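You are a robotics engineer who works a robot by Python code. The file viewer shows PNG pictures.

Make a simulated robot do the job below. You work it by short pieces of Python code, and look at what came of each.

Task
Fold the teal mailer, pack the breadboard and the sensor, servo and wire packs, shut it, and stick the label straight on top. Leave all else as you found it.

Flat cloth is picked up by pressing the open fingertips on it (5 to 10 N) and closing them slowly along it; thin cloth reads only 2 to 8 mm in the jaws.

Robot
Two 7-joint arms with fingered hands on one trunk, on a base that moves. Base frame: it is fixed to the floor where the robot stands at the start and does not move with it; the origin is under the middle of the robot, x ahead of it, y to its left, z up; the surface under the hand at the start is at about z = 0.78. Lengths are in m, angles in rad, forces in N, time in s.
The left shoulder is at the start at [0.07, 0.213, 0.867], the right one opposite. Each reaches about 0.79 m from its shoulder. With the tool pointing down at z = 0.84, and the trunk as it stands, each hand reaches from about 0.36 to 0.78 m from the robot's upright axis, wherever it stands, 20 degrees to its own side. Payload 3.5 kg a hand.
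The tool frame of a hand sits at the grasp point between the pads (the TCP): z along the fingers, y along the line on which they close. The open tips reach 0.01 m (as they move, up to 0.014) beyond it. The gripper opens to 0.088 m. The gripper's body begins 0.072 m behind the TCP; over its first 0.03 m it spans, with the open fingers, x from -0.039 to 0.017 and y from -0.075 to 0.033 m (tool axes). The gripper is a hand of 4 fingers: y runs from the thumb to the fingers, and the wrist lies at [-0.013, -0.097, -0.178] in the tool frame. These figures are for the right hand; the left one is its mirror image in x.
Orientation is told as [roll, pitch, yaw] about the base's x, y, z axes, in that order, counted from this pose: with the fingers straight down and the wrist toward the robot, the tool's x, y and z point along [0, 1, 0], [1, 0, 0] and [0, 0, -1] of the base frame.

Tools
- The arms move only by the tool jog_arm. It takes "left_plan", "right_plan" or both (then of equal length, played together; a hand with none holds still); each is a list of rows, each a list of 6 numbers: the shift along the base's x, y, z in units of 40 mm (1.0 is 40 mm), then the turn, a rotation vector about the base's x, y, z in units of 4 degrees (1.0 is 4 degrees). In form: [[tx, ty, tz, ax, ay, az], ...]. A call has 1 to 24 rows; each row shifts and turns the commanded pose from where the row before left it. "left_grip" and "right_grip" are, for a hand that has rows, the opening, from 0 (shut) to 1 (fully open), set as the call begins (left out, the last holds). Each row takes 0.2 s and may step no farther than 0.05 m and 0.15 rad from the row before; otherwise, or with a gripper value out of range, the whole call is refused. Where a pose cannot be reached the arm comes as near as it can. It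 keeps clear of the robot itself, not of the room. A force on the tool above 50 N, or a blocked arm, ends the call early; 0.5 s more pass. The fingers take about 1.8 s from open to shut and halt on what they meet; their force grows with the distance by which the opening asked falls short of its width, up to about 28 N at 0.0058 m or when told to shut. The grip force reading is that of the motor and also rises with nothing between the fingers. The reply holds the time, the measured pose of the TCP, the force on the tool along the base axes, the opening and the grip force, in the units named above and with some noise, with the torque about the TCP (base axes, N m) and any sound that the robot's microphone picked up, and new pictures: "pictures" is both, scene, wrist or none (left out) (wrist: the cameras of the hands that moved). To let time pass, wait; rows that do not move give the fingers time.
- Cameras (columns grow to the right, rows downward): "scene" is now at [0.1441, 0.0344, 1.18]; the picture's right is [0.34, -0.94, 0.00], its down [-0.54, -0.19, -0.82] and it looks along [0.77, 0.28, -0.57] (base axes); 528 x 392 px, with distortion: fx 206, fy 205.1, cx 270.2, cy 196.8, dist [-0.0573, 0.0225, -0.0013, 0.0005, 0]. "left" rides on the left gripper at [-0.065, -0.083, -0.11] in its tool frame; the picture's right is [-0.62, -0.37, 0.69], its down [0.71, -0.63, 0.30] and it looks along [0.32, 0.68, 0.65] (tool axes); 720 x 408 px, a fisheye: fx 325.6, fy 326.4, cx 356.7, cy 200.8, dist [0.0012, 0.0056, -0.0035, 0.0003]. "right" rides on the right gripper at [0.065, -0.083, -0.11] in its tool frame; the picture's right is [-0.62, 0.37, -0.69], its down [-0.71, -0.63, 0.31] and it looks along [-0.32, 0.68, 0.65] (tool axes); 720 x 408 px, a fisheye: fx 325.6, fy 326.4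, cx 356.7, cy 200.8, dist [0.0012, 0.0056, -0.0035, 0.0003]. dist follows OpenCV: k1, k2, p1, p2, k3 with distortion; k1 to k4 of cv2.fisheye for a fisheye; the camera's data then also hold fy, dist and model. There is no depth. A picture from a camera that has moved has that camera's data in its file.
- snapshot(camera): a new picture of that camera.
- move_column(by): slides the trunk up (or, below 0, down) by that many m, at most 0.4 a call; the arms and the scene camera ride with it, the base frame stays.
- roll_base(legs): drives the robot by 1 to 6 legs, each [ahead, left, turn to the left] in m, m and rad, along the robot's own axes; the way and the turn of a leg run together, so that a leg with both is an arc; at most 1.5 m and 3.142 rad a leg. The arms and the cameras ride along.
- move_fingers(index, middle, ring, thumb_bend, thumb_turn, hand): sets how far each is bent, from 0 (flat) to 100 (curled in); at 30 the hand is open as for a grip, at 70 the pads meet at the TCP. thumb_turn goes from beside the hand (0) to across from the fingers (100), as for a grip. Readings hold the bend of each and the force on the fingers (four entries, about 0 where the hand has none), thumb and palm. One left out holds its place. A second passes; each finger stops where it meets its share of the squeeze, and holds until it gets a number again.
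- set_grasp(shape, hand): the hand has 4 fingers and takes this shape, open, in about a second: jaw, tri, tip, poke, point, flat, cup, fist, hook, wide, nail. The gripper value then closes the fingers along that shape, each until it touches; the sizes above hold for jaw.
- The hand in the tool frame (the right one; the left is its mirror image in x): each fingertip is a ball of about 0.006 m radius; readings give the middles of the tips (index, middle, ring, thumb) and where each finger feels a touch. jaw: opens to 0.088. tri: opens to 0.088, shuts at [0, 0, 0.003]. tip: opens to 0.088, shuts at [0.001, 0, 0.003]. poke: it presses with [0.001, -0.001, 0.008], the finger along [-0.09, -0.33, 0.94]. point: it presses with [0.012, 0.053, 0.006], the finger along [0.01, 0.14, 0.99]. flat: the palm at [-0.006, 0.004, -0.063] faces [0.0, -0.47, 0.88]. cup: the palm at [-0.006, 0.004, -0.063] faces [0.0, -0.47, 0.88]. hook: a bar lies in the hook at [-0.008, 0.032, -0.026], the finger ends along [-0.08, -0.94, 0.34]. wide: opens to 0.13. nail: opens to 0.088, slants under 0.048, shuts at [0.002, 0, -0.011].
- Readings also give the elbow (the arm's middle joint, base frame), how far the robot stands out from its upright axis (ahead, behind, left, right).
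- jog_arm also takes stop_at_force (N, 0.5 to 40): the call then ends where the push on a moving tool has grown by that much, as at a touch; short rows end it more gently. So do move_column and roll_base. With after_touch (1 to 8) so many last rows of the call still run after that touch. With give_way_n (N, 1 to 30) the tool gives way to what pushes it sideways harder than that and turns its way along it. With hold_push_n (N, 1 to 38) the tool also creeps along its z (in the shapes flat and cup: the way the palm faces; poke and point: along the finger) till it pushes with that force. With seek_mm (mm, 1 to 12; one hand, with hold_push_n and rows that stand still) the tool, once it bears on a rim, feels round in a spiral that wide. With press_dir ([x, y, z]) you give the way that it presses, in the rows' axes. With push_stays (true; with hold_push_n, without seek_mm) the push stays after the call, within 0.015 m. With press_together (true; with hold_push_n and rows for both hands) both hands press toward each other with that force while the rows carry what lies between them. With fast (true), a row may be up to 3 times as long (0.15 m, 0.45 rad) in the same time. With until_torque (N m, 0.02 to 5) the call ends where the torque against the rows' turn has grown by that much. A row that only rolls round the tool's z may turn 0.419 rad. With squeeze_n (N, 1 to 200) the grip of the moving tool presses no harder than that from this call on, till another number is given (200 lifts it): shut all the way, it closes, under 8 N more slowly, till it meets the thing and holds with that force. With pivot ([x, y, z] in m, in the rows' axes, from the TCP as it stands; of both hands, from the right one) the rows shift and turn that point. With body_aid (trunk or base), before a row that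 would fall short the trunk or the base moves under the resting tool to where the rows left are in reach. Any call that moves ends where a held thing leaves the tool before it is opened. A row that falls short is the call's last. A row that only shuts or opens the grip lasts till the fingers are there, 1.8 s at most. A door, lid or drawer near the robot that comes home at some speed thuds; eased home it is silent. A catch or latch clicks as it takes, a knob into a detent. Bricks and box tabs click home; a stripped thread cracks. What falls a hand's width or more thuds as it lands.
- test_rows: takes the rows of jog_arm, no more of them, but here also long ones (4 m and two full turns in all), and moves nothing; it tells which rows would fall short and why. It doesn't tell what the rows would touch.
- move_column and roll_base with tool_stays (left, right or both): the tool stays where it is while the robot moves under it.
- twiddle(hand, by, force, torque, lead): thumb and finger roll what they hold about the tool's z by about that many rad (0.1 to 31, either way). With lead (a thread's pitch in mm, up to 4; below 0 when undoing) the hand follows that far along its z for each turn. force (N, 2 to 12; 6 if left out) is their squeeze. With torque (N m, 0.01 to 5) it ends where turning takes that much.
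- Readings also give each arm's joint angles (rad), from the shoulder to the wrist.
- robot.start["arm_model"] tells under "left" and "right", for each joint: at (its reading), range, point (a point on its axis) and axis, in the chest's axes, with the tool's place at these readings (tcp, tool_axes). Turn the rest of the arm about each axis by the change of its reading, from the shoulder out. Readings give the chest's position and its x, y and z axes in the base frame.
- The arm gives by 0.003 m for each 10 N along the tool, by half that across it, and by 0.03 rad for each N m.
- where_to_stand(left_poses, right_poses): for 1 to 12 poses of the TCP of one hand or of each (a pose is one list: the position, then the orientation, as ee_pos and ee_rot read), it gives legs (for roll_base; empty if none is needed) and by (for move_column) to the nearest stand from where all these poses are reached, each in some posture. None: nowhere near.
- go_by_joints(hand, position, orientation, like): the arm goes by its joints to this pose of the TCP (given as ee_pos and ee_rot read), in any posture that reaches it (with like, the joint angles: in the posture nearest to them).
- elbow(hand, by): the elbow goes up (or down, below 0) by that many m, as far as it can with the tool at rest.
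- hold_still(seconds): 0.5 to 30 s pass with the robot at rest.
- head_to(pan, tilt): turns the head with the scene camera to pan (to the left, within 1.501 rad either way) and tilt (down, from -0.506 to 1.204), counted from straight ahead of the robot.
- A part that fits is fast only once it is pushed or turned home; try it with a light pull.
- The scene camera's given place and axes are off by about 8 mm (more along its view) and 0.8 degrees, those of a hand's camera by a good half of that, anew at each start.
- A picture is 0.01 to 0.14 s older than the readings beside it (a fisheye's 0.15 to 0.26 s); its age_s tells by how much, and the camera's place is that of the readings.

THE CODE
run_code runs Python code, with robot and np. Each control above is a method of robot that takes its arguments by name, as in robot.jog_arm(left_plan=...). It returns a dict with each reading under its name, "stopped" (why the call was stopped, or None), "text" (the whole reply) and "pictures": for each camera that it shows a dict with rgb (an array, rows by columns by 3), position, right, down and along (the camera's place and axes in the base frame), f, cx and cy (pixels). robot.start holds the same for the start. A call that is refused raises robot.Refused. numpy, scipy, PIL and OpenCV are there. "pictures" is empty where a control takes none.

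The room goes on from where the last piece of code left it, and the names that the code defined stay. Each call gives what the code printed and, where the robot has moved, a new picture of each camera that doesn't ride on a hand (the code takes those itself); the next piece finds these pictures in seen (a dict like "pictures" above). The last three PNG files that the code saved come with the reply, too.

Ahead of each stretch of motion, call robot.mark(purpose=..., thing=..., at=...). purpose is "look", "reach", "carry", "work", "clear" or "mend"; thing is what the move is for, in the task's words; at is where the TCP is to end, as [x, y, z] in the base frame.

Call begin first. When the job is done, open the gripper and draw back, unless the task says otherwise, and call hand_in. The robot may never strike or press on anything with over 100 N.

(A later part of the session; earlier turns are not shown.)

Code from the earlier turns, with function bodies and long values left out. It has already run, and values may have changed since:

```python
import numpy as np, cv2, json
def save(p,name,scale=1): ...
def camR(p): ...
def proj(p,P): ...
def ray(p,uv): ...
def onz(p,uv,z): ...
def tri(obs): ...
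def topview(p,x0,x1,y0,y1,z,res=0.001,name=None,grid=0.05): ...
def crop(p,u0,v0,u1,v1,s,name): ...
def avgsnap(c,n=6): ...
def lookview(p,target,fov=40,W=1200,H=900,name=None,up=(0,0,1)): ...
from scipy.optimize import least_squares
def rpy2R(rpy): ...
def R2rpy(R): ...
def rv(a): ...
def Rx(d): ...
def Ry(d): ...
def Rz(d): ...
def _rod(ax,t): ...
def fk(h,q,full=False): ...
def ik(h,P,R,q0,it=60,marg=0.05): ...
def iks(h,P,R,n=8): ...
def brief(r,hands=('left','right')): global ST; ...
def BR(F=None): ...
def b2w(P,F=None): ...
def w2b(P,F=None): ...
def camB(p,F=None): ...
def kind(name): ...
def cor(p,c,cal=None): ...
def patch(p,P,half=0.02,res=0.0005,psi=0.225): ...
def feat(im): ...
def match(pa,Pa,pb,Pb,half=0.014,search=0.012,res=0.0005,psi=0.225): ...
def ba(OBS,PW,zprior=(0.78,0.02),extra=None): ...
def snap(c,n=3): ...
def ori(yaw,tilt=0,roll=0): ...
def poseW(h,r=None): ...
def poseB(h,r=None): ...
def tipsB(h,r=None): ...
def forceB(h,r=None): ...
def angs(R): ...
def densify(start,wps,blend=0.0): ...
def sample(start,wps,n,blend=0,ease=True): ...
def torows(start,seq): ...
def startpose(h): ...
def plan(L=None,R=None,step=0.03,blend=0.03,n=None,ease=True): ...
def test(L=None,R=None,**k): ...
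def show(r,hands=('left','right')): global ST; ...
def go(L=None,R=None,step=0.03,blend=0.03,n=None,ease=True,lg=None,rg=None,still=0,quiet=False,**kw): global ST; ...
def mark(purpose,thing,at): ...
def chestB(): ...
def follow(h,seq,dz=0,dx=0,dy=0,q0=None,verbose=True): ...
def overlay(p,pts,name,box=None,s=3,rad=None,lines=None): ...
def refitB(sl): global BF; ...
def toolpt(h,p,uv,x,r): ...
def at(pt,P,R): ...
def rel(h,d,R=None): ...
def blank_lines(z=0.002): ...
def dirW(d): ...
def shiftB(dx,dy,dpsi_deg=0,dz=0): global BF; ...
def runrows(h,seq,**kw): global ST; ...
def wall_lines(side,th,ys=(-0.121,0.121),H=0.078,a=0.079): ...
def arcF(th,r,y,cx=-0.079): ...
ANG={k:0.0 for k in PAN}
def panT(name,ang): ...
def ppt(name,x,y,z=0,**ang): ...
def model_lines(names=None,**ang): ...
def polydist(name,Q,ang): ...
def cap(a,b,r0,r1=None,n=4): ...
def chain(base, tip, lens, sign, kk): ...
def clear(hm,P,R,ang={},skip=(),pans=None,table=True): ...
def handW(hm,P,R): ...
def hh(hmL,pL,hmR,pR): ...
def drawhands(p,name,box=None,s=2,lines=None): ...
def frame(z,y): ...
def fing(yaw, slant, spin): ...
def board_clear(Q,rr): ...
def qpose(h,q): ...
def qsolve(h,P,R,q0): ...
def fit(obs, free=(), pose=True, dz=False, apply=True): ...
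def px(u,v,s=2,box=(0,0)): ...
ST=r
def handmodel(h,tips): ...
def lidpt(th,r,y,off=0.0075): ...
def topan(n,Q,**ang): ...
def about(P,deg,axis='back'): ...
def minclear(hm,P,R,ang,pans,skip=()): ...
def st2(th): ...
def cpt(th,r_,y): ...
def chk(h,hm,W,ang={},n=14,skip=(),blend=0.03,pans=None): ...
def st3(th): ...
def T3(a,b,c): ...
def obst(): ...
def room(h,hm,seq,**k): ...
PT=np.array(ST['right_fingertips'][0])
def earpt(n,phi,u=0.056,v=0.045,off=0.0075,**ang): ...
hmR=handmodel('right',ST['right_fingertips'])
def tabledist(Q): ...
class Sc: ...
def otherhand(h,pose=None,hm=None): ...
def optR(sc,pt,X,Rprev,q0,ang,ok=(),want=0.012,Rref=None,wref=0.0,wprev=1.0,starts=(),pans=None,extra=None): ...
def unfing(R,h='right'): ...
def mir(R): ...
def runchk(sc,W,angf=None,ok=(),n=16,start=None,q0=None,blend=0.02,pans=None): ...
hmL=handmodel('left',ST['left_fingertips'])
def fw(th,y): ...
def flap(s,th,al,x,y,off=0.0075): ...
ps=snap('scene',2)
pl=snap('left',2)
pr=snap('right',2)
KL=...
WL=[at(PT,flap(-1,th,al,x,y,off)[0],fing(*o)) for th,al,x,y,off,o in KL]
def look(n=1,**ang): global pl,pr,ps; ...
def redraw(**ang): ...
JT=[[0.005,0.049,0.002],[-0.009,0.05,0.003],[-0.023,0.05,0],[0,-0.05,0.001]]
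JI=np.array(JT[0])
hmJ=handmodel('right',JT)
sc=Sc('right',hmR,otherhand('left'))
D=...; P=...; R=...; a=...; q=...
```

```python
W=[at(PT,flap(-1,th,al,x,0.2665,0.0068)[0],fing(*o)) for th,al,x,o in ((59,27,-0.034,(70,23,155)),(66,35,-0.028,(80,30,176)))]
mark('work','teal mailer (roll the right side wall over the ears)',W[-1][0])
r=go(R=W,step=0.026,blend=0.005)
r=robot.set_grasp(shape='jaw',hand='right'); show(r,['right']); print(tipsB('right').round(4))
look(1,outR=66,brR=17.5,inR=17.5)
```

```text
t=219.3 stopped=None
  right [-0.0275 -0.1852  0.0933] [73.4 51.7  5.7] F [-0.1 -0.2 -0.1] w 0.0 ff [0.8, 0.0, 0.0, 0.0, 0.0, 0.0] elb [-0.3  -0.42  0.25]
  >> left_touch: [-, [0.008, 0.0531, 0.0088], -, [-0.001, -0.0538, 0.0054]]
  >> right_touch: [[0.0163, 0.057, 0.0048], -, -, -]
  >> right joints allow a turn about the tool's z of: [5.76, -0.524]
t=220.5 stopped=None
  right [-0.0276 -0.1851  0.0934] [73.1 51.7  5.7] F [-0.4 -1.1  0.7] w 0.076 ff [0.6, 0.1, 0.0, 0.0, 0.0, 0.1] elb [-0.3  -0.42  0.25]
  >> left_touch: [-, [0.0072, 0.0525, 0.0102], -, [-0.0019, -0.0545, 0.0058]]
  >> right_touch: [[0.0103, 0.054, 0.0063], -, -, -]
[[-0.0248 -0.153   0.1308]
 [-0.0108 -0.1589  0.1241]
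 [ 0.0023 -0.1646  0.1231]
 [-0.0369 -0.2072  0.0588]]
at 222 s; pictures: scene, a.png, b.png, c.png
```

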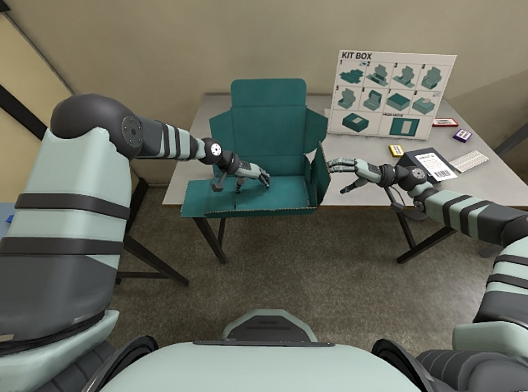

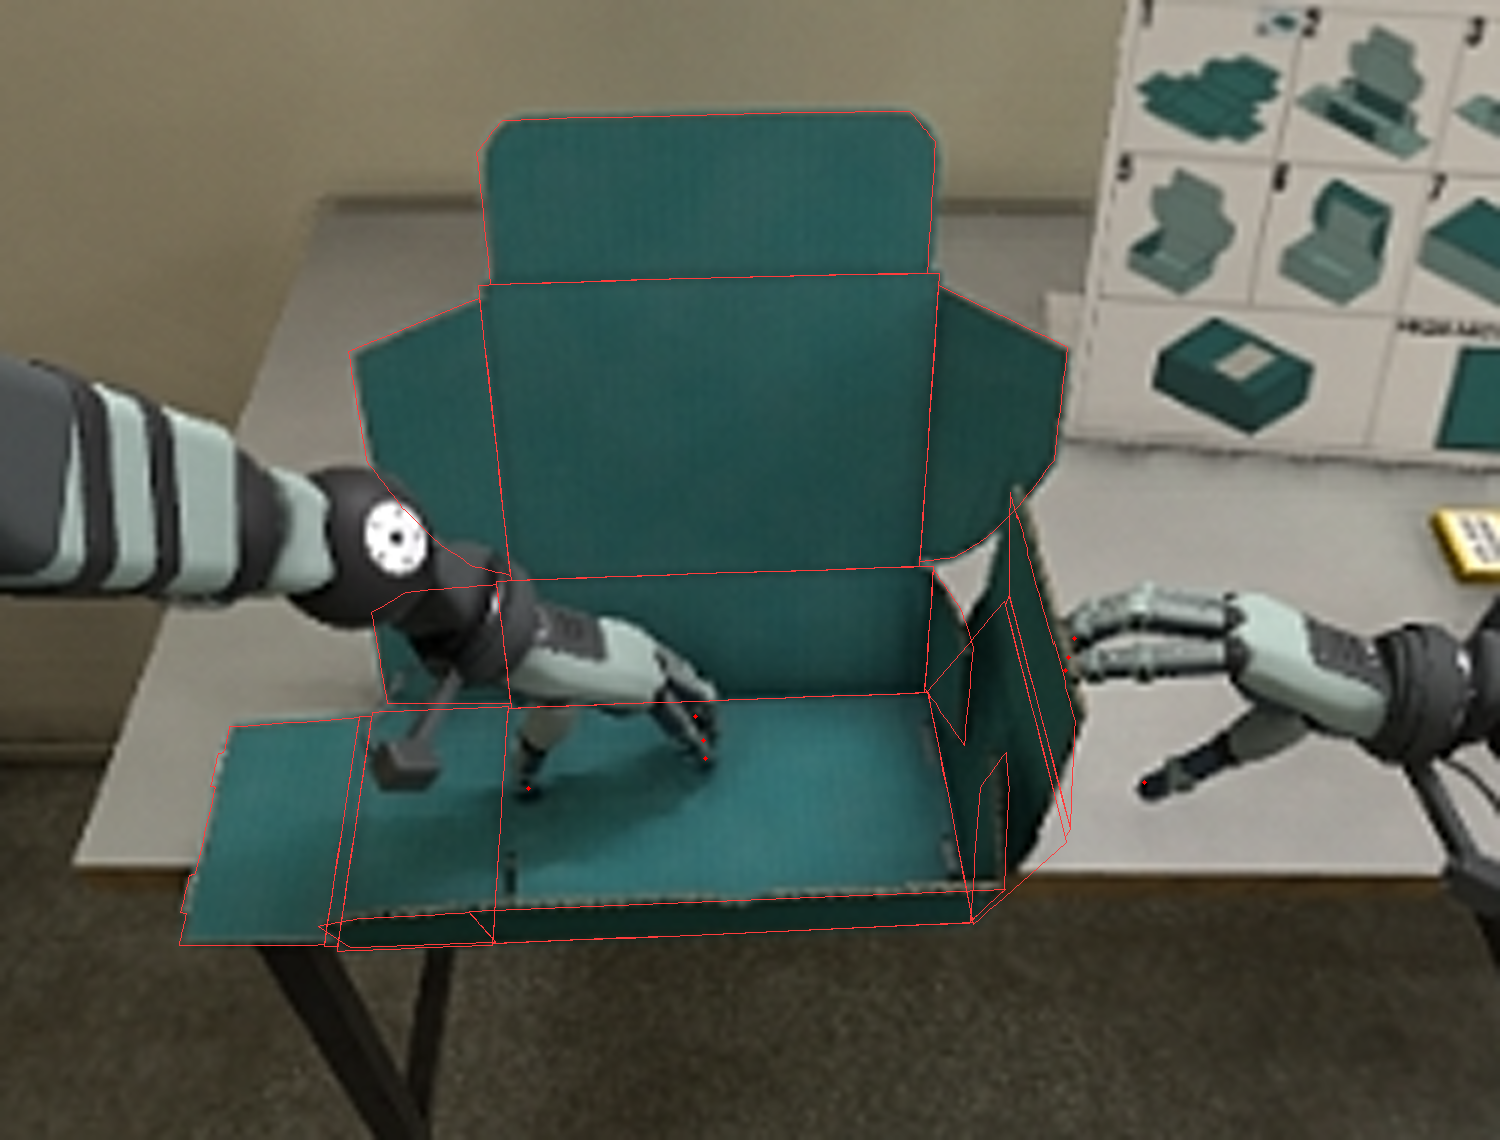

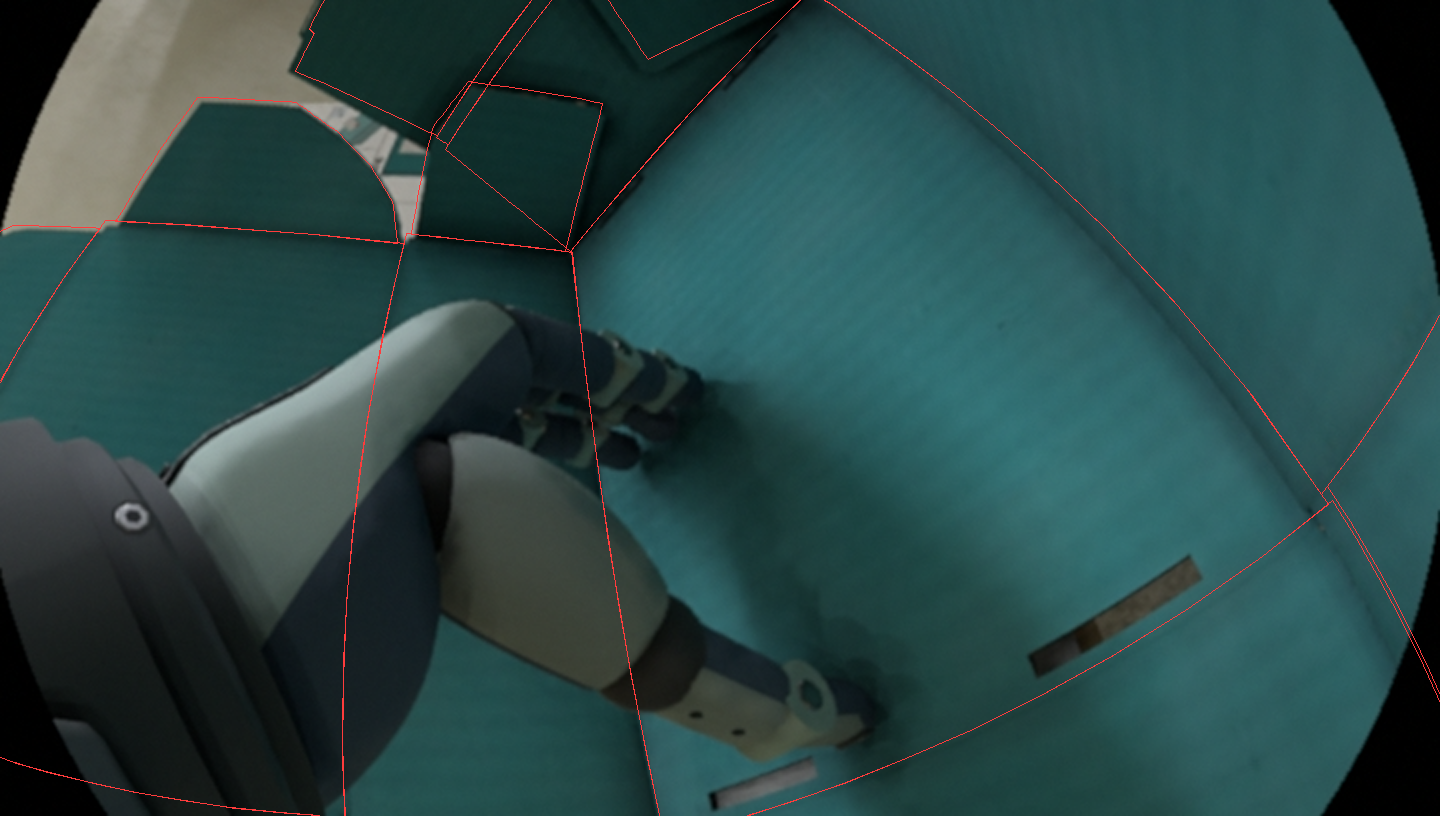

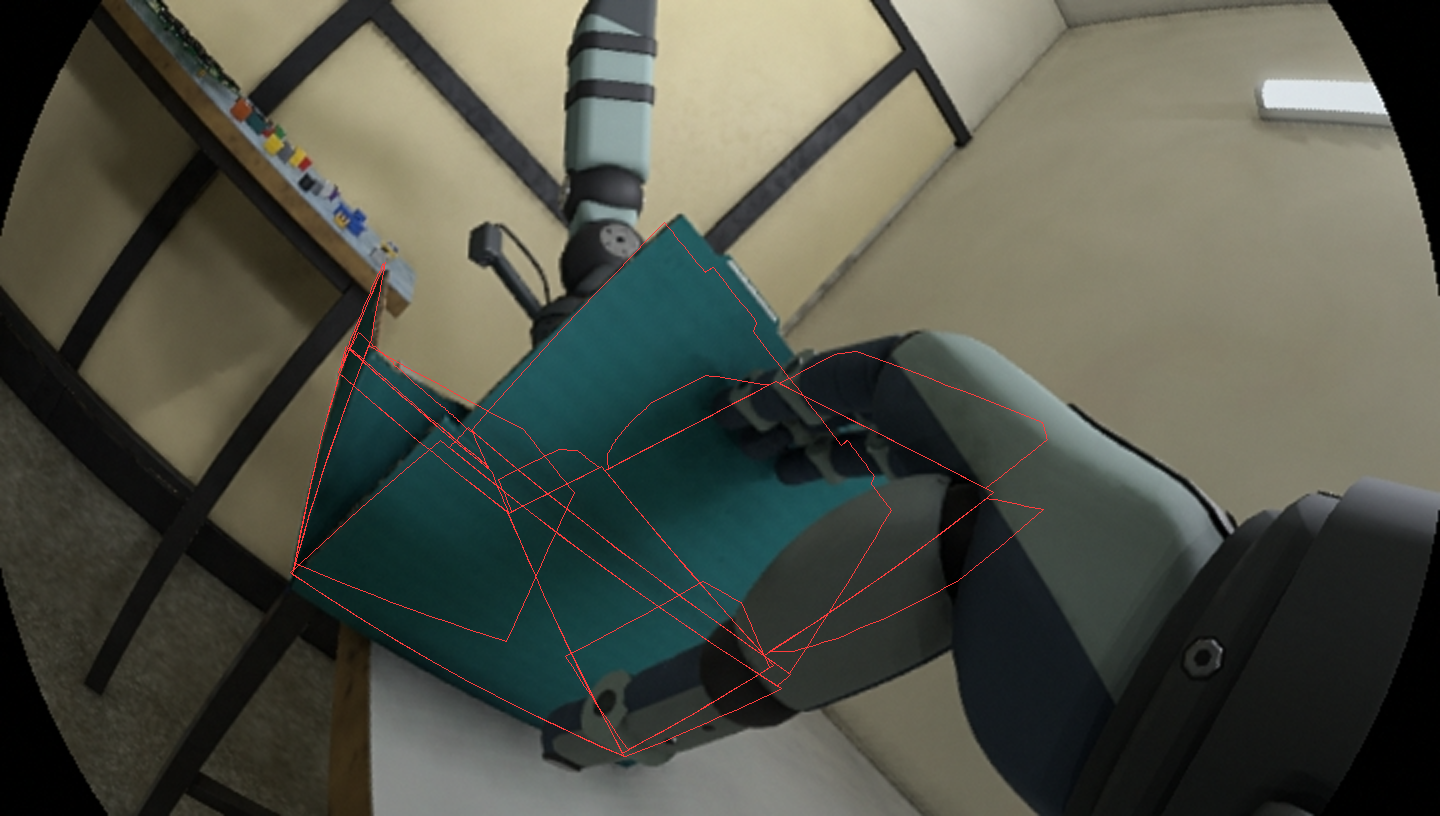

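```python
def fitE(obs,free,tie={},pose=False,apply=True,prior={}):
    # obs: (pic,panel,(x,y),uv) for a point, or (pic,panel,(x1,y1),(x2,y2),uv) for a point on an edge
    def f(x):
        ang=dict(zip(free,x[3:])); ang.update({k:ang[v] for k,v in tie.items()}); Rm=Rz(x[2]*pose); res=[]
        T=lambda n,a:b2w(Rm@ppt(n,a[0],a[1],a[2] if len(a)>2 else 0,**ang)+[x[0]*pose,x[1]*pose,0])
        for o in obs:
            if len(o)==4: res+=list(proj(o[0],T(o[1],o[2]))-o[3])
            else:
                uv=proj(o[0],np.linspace(T(o[1],o[2]),T(o[1],o[3]),25)); i=min(np.linalg.norm(uv-o[4],axis=1).argmin(),23); d=uv[i+1]-uv[i]; d/=np.linalg.norm(d)+1e-9
                res.append(d[0]*(o[4]-uv[i])[1]-d[1]*(o[4]-uv[i])[0])
        return np.r_[res,x[:3]*0.01,[(ang[k]-v)/s_ for k,(v,s_) in prior.items()]]
    s=least_squares(f,np.r_[0,0,0,[ANG[k] for k in free]],x_scale=np.r_[.001,.001,.5,np.ones(len(free))]); x=s.x
    print('shift',x[:2].round(4),'turn %.2f'%x[2],dict(zip(free,x[3:].round(1).tolist())),'res',s.fun.round(1))
    if apply:
        if pose: shiftB(x[0],x[1],x[2])
        ANG.update(dict(zip(free,x[3:]))); ANG.update({k:ANG[v] for k,v in tie.items()})
def sp(u,v): return px(u,v,6,(150,60))
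fitE([(pl,'inR',(0.073,-0.284),px(289,70)),(pl,'inR',(0.073,-0.284),(0.076,-0.209),px(425,149)),(pr,'inR',(-0.073,-0.284,-0.001),px(680,214)),(ps,'inR',(0.073,-0.284),sp(1016,484)),(pr,'outR',(-0.08,-0.123),(-0.08,-0.202),px(420,452))],['outR','brR'],{'inR':'brR'})
print(topan('inR',tipsB('right')[0]))
hmJ=handmodel('right',ST['right_fingertips']); sc=Sc('right',hmJ,otherhand('left')); q=np.array(ST['right_joint angles'])
for th,al,x,yaw,sg in ((84,23,-0.022,79,33),(91,32,-0.02,80,32),(94,48,-0.015,82,42),(93,66,-0.012,84,58),(91,84,-0.01,86,74)):
    X,a=flap(-1,th,al,x,0.271); P,R=at(JI,X,ori(yaw,90-sg,2)); q,e,mg,D=sc.ev(P,R,q,a,[('idxtip','inR'),('midtip','inR'),('ringtip','inR')]); print(th,al,X.round(3),P.round(3),round(e,4),mg.min().round(2),mg.argmin()+1,sc.worst(D,4))
```

```text
shift [0. 0.] turn 0.00 {'outR': 72.4, 'brR': 10.7} res [-0.6 -2.1  5.  -0.7 -1.1 -0.4  0.2  3.2  0.   0.   0. ]
[-0.0248 -0.2571 -0.0085]
84 23 [-0.022 -0.12   0.147] [-0.022 -0.148  0.107] 0.0 0.48 5 [(11.9, 'inR', 'idx'), (25.7, 'fearR', 'thumbtip'), (28.8, 'outR', 'thumbtip'), (29.1, 'brR', 'thumbtip')]
91 32 [-0.02  -0.092  0.142] [-0.02  -0.12   0.101] 0.0 0.49 5 [(-3.1, 'fearR', 'thumbtip'), (8.7, 'outR', 'thumbtip'), (13.0, 'inR', 'mid'), (14.8, 'brR', 'thumbtip')]
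94 48 [-0.015 -0.07   0.129] [-0.015 -0.104  0.094] 0.0002 0.64 5 [(-1.9, 'fearR', 'thumbtip'), (2.5, 'outR', 'thumbtip'), (11.8, 'inR', 'mid'), (14.0, 'brR', 'thumbtip')]
93 66 [-0.012 -0.06   0.114] [-0.011 -0.102  0.089] 0.0 0.85 5 [(0.5, 'fearR', 'thumbtip'), (7.8, 'outR', 'thumbtip'), (11.0, 'inR', 'mid'), (14.3, 'brR', 'thumbtip')]
91 84 [-0.01  -0.056  0.097] [-0.008 -0.104  0.085] 0.0 0.9 1 [(8.5, 'fearR', 'thumbtip'), (10.6, 'inR', 'mid'), (12.5, 'outR', 'thumbtip'), (14.6, 'brR', 'thumbtip')]
at 222 s; pictures: none, as the robot has not moved
```

```python
W=[at(JI,flap(-1,th,al,x,y)[0],ori(yaw,90-sg,2)) for th,al,x,y,yaw,sg in ((84,23,-0.022,0.268,79,38),(91,32,-0.02,0.271,80,41),(94,44,-0.016,0.271,82,48))]
r=go(R=W,step=0.016,blend=0.005,still=2,stop_at_force=8); print(tipsB('right').round(4))
ANG.update(outR=94,brR=22,inR=22,fearR=100,bearR=100)
look(1)
```

```text
t=228.2 stopped=None
  right [-0.017  -0.1105  0.1011] [81.9 42.1  2.1] F [-0.6 -1.4  1.2] w 0.0821 ff [0.0, 1.7, 0.0, 0.0, 0.1, 0.1] elb [-0.26 -0.39  0.3 ]
  >> left_touch: [-, [0.0071, 0.0529, 0.0094], -, [-0.0023, -0.0543, 0.0065]]
  >> right_touch: [-, [-0.0052, 0.0535, 0.0086], -, -]
  >> right joints allow a turn about the tool's z of: [5.585, -2.269]
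[[-0.0171 -0.0734  0.1296]
 [-0.0025 -0.0725  0.1336]
 [ 0.0114 -0.0755  0.1349]
 [-0.0227 -0.1473  0.0659]]
at 230 s; pictures: scene, a.png, b.png, c.png
```

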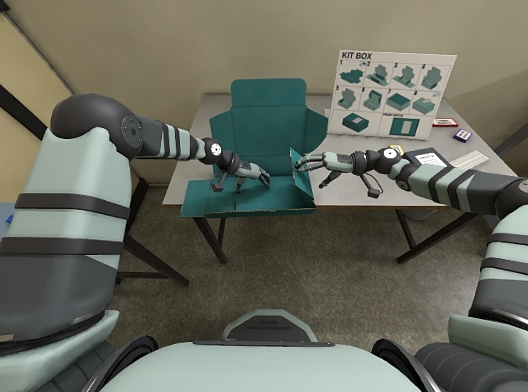

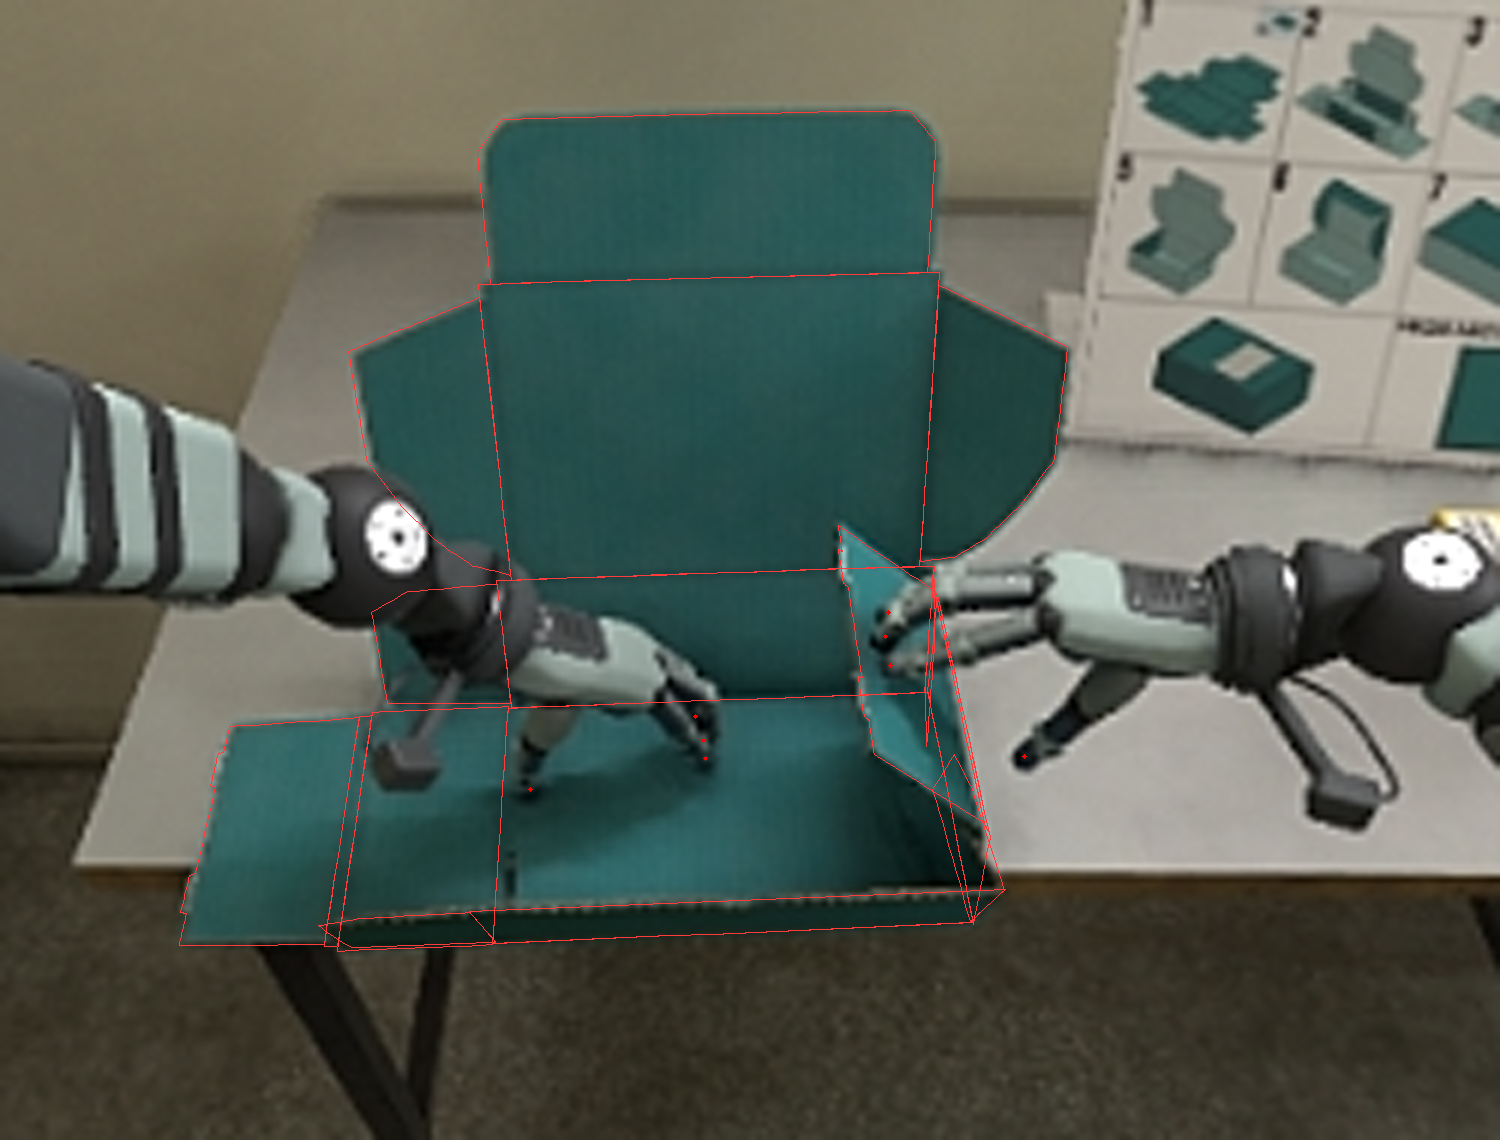

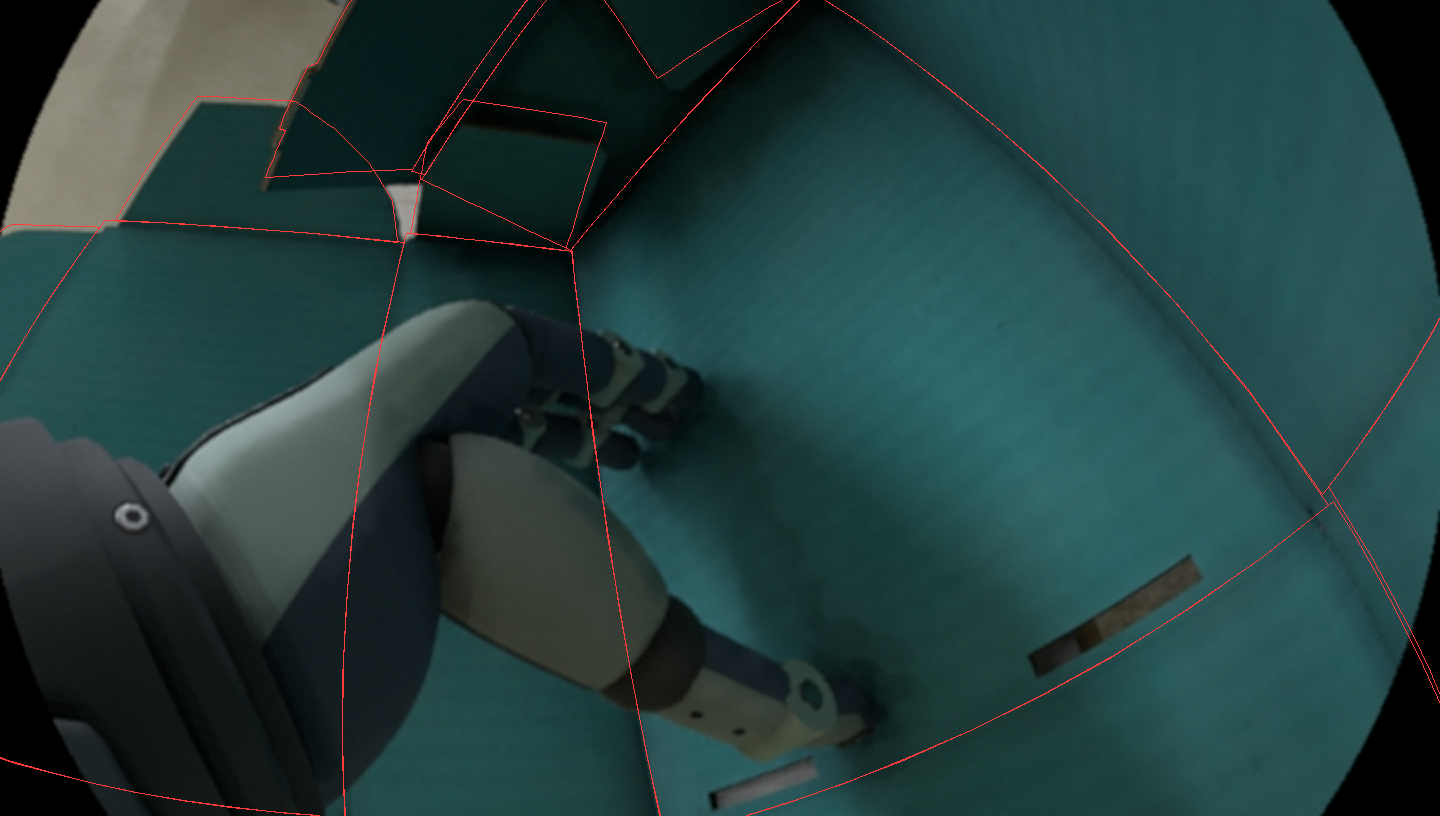

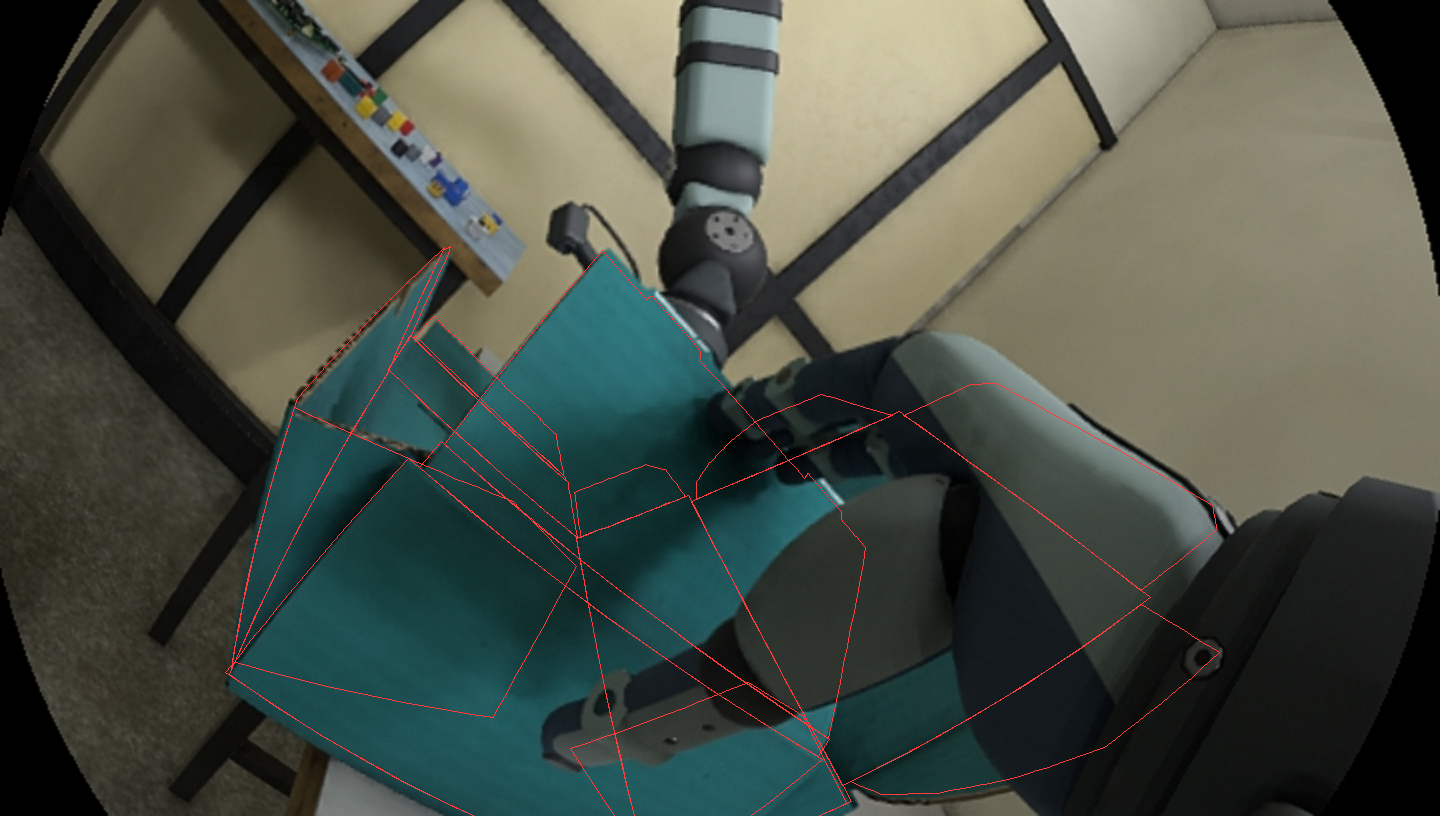

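```python
JM=np.array([-0.009,0.05,0.003])
ANG.update(outR=96,brR=21,inR=21,fearR=106,bearR=110); print(topan('inR',tipsB('right')[1]))
W=[at(JM,flap(-1,th,al,x,y,0.0068)[0],ori(yaw,90-sg,1)) for th,al,x,y,yaw,sg in ((92,60,-0.002,0.272,84,59),(89,77,-0.002,0.272,86,71),(87,93,-0.002,0.271,88,82))]
r=go(R=W,step=0.016,blend=0.005,still=2,stop_at_force=7); print(tipsB('right').round(4))
ANG.update(outR=87,brR=46.5,inR=46.5)
look(1)
```

```text
[-0.0025 -0.2707 -0.0101]
t=234.6 stopped=stopped in row 12 (right hand): the force on the tool changed by as much as was asked; the commanded pose now lies on the row's line, as far along as the tool got
  right [-0.0121 -0.1084  0.095 ] [87.6 13.2  0.5] F [-1.   0.1  3.6] w 0.0814 ff [0.0, 3.7, 0.0, 0.0, 0.1, 0.0] elb [-0.24 -0.32  0.39]
  >> left_touch: [-, [0.0079, 0.0519, 0.0089], -, [-0.0022, -0.0542, 0.0057]]
  >> right_touch: [-, [-0.0086, 0.0489, 0.0099], -, -]
  >> right joints allow a turn about the tool's z of: [3.491, -2.443]
  >> stopped in row 12 (right hand): the force on the tool changed by as much as was asked; the commanded pose now lies on the row's line, as far along as the tool got
[[-0.0156 -0.0609  0.1025]
 [-0.0013 -0.0621  0.1021]
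 [ 0.0131 -0.0594  0.1067]
 [-0.0146 -0.158   0.0821]]
at 236 s; pictures: scene, a.png, b.png, c.png
```

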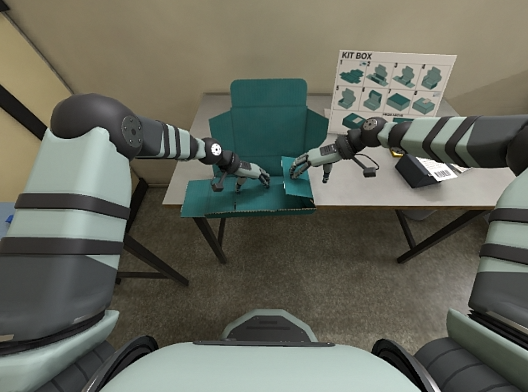

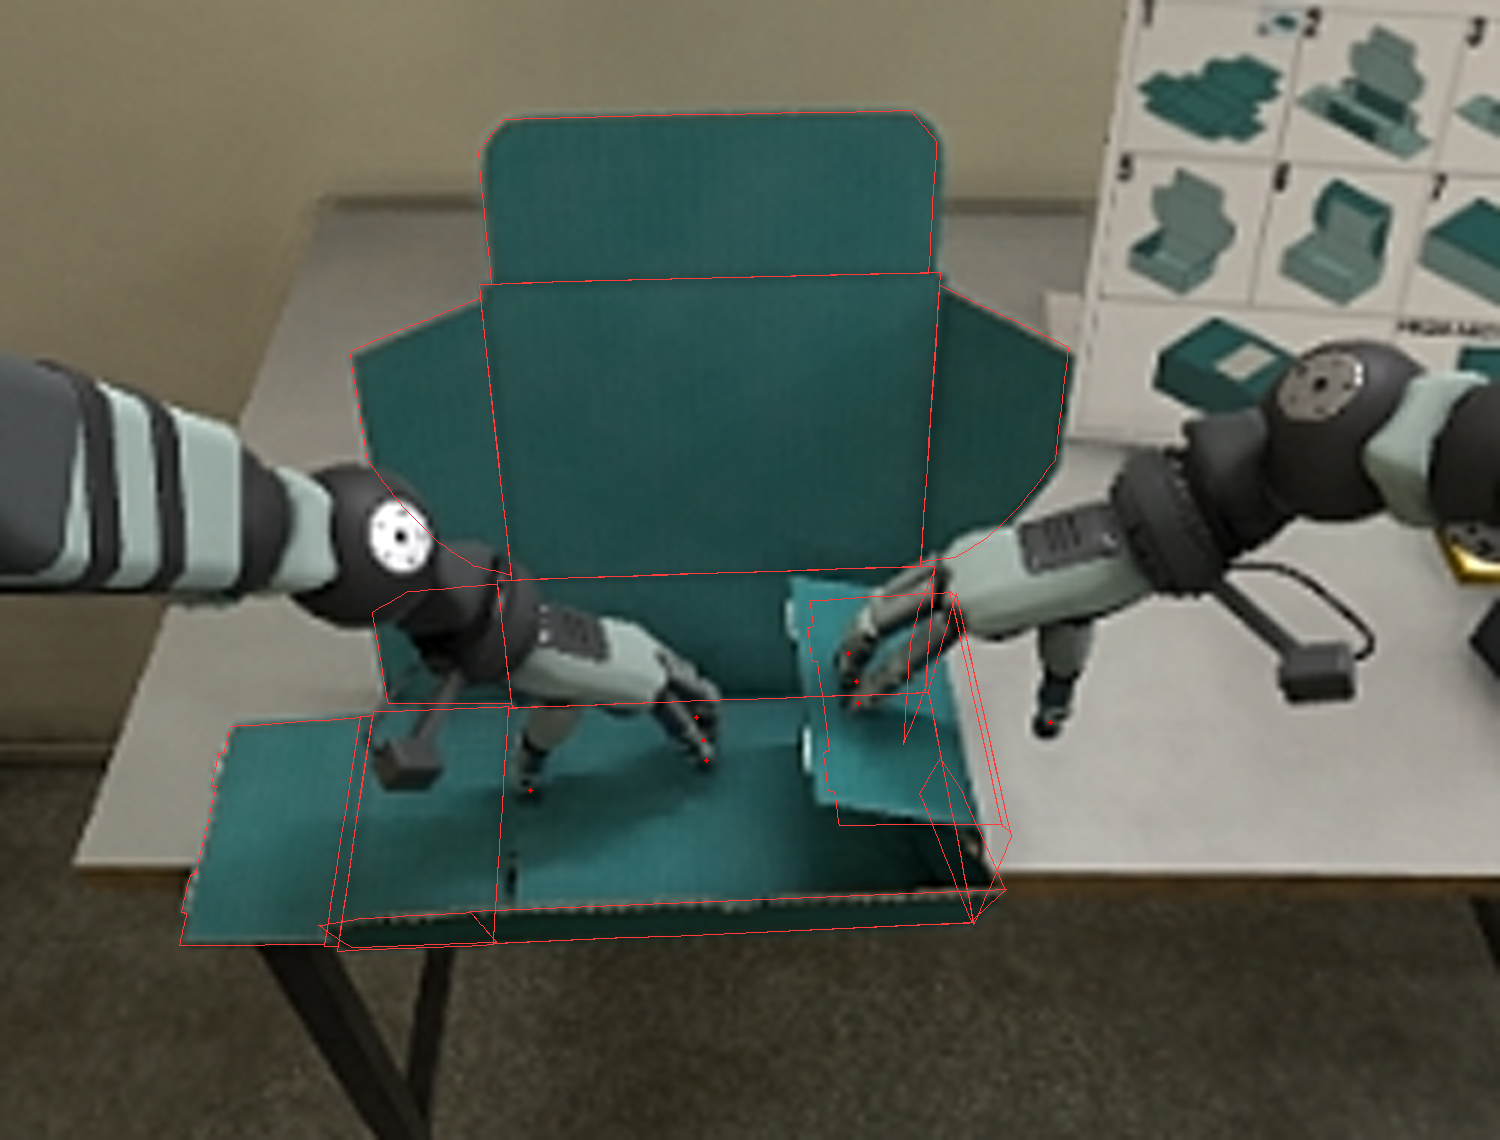

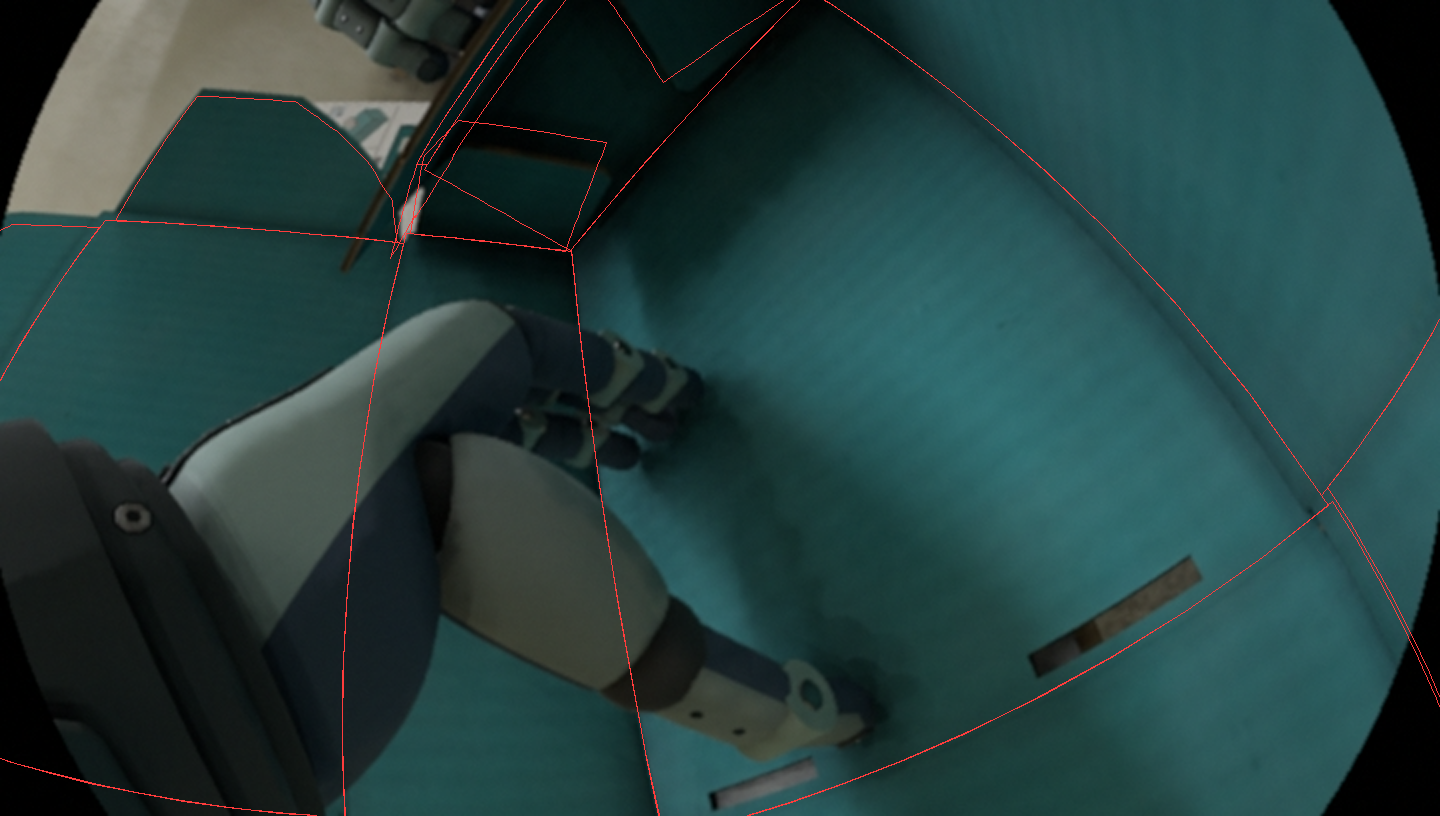

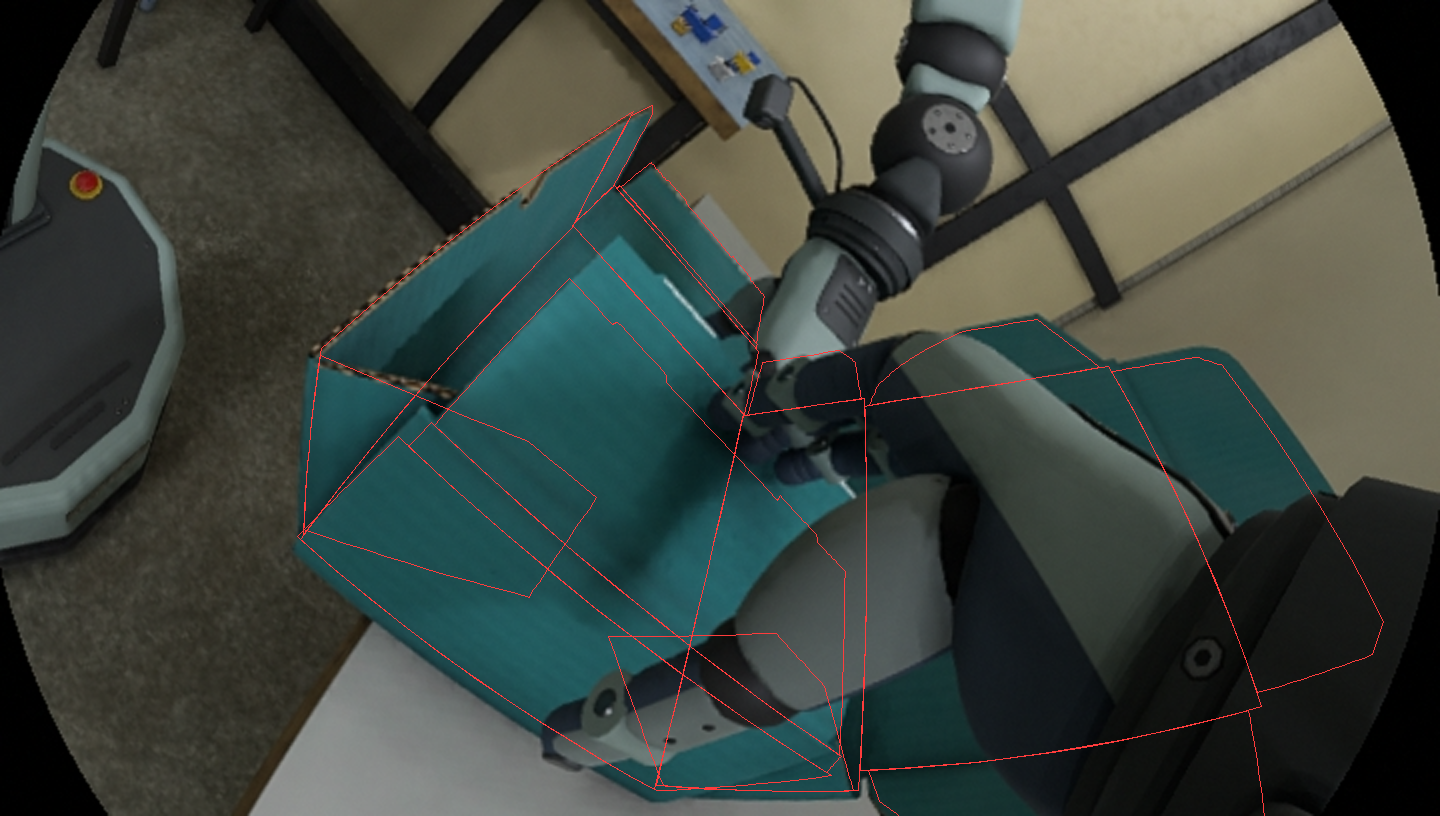

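```python
ANG.update(outR=96,brR=33,inR=33,back=66,lid=0)
fitE([(pl,'inR',(0.073,-0.284),px(346,270)),(pr,'inR',(-0.073,-0.284,-0.0015),px(620,235)),(ps,'inR',(0.073,-0.284,-0.0015),sp(790,577)),(ps,'inR',(-0.073,-0.284,-0.0015),sp(815,802)),(pr,'outR',(-0.08,-0.202,-0.001),px(424,404)),
      (pl,'bearR',(0.082,-0.194),px(611,174)),(pl,'fearR',(-0.082,-0.194),px(680,92)),(pr,'front',(-0.157,-0.121),px(316,353))],['outR','brR','inR','bearR','fearR','front'],prior={'brR':(33,5)})
print(topan('inR',tipsB('right')[1]))
hmJ=handmodel('right',ST['right_fingertips']); sc=Sc('right',hmJ,otherhand('left')); q=np.array(ST['right_joint angles'])
X,a=flap(-1,87,73,-0.02,0.268,0.007); a.update(back=90,lid=6,fearR=95,bearR=95)
for tilt,roll in ((20,-12),(22,-18),(25,-22)):
    P,R=at(JI,X,ori(88,tilt,roll)); q,e,mg,D=sc.ev(P,R,q,a,[('idxtip','inR')]); print(X.round(3),P.round(3),round(e,4),mg.min().round(2),mg.argmin()+1,sc.worst(D,5))
LM=np.array([0.009,0.05,0.003]); scL=Sc('left',hmL,otherhand('right',(P,R)))
qL=np.array(ST['left_joint angles']); Rp=ori(-30,10,-45)
for b,l,off in ((66,0,0.02),(78,3,0.0075),(90,6,0.0075)):
    X=ppt('wingL',0.25,0.163,-off,back=b,lid=l)
    Rp,qL,info=optR(scL,LM,X,Rp,qL,dict(back=b,lid=l),ok=[('midtip','wingL'),('idxtip','wingL'),('ringtip','wingL')],want=0.008,wprev=0.5); print(X.round(3),angs(Rp),info)
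```

```text
shift [0. 0.] turn 0.00 {'outR': 97.0, 'brR': 38.4, 'inR': 33.7, 'bearR': 122.0, 'fearR': 116.6, 'front': 70.6} res [ 0.4 -2.9 -1.9 -0.7 -0.4  0.5 -0.2  0.8  1.4 -1.5 -4.4 -0.3  0.3 -2.2  2.6 -2.3  0.   0.   0.   1.1]
[-0.0013 -0.258  -0.0098]
[-0.02  -0.07   0.111] [-0.017 -0.117  0.098] 0.0001 0.76 1 [(0.6, 'inR', 'midtip'), (29.4, 'outR', 'thumbtip'), (29.6, 'brR', 'thumbtip'), (29.8, 'wingR', 'palm'), (42.9, 'fearR', 'thumbtip')]
[-0.02  -0.07   0.111] [-0.017 -0.117  0.096] 0.0 0.74 1 [(2.0, 'inR', 'midtip'), (28.5, 'outR', 'thumbtip'), (28.7, 'brR', 'thumbtip'), (40.0, 'wingR', 'palm'), (41.7, 'fearR', 'thumbtip')]
[-0.02  -0.07   0.111] [-0.018 -0.116  0.094] 0.0 0.73 4 [(2.8, 'inR', 'midtip'), (26.9, 'outR', 'thumbtip'), (27.6, 'brR', 'thumbtip'), (39.6, 'fearR', 'thumbtip'), (46.7, 'bearR', 'thumbtip')]
[0.167 0.163 0.148] [-31.3  -5.6 -54.2] (np.float64(0.2), np.float64(0.0), 0.36, 4, [(6.9, 'wingL', 'idx'), (37.8, 'lid', 'idxtip')])
[0.117 0.163 0.167] [-34.9 -21.4 -63.7] (np.float64(0.2), np.float64(0.0), 0.48, 6, [(6.8, 'wingL', 'idx'), (36.6, 'lid', 'idxtip')])
[0.077 0.163 0.171] [-34.9 -21.4 -63.7] (np.float64(0.0), np.float64(0.0), 0.7, 6, [(11.1, 'wingL', 'mid'), (37.1, 'lid', 'idxtip')])
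at 236 s; pictures: none, as the robot has not moved
```

```python
X=tipsB('right')[1]+[-0.004,-0.016,0.0015]
W=[at(JM,X,ori(88,17,-11))]
mark('mend','teal mailer (ease the right inner wall off the ears)',W[-1][0])
r=go(R=W,n=5,still=2,stop_at_force=8); print(tipsB('right').round(4))
ANG.update(outR=88,brR=39,inR=37,fearR=100,bearR=105)
look(1)
```

```text
t=238.3 stopped=None
  right [-0.0175 -0.1254  0.0887] [ 87.7  17.4 -10.7] F [-0.6 -0.8  2.5] w 0.083 ff [0.5, 2.6, 0.1, 0.0, 0.0, 0.0] elb [-0.27 -0.35  0.4 ]
  >> left_touch: [-, [0.0078, 0.0529, 0.0102], -, [-0.0021, -0.0545, 0.0061]]
  >> right_touch: [[0.0061, 0.0495, 0.0071], [-0.0064, 0.0529, 0.01], -, -]
  >> right joints allow a turn about the tool's z of: [5.585, -2.269]
[[-0.0205 -0.0769  0.1012]
 [-0.0068 -0.0765  0.102 ]
 [ 0.0072 -0.0787  0.1083]
 [-0.0196 -0.174   0.0722]]
at 240 s; pictures: scene, a.png, b.png, c.png
```

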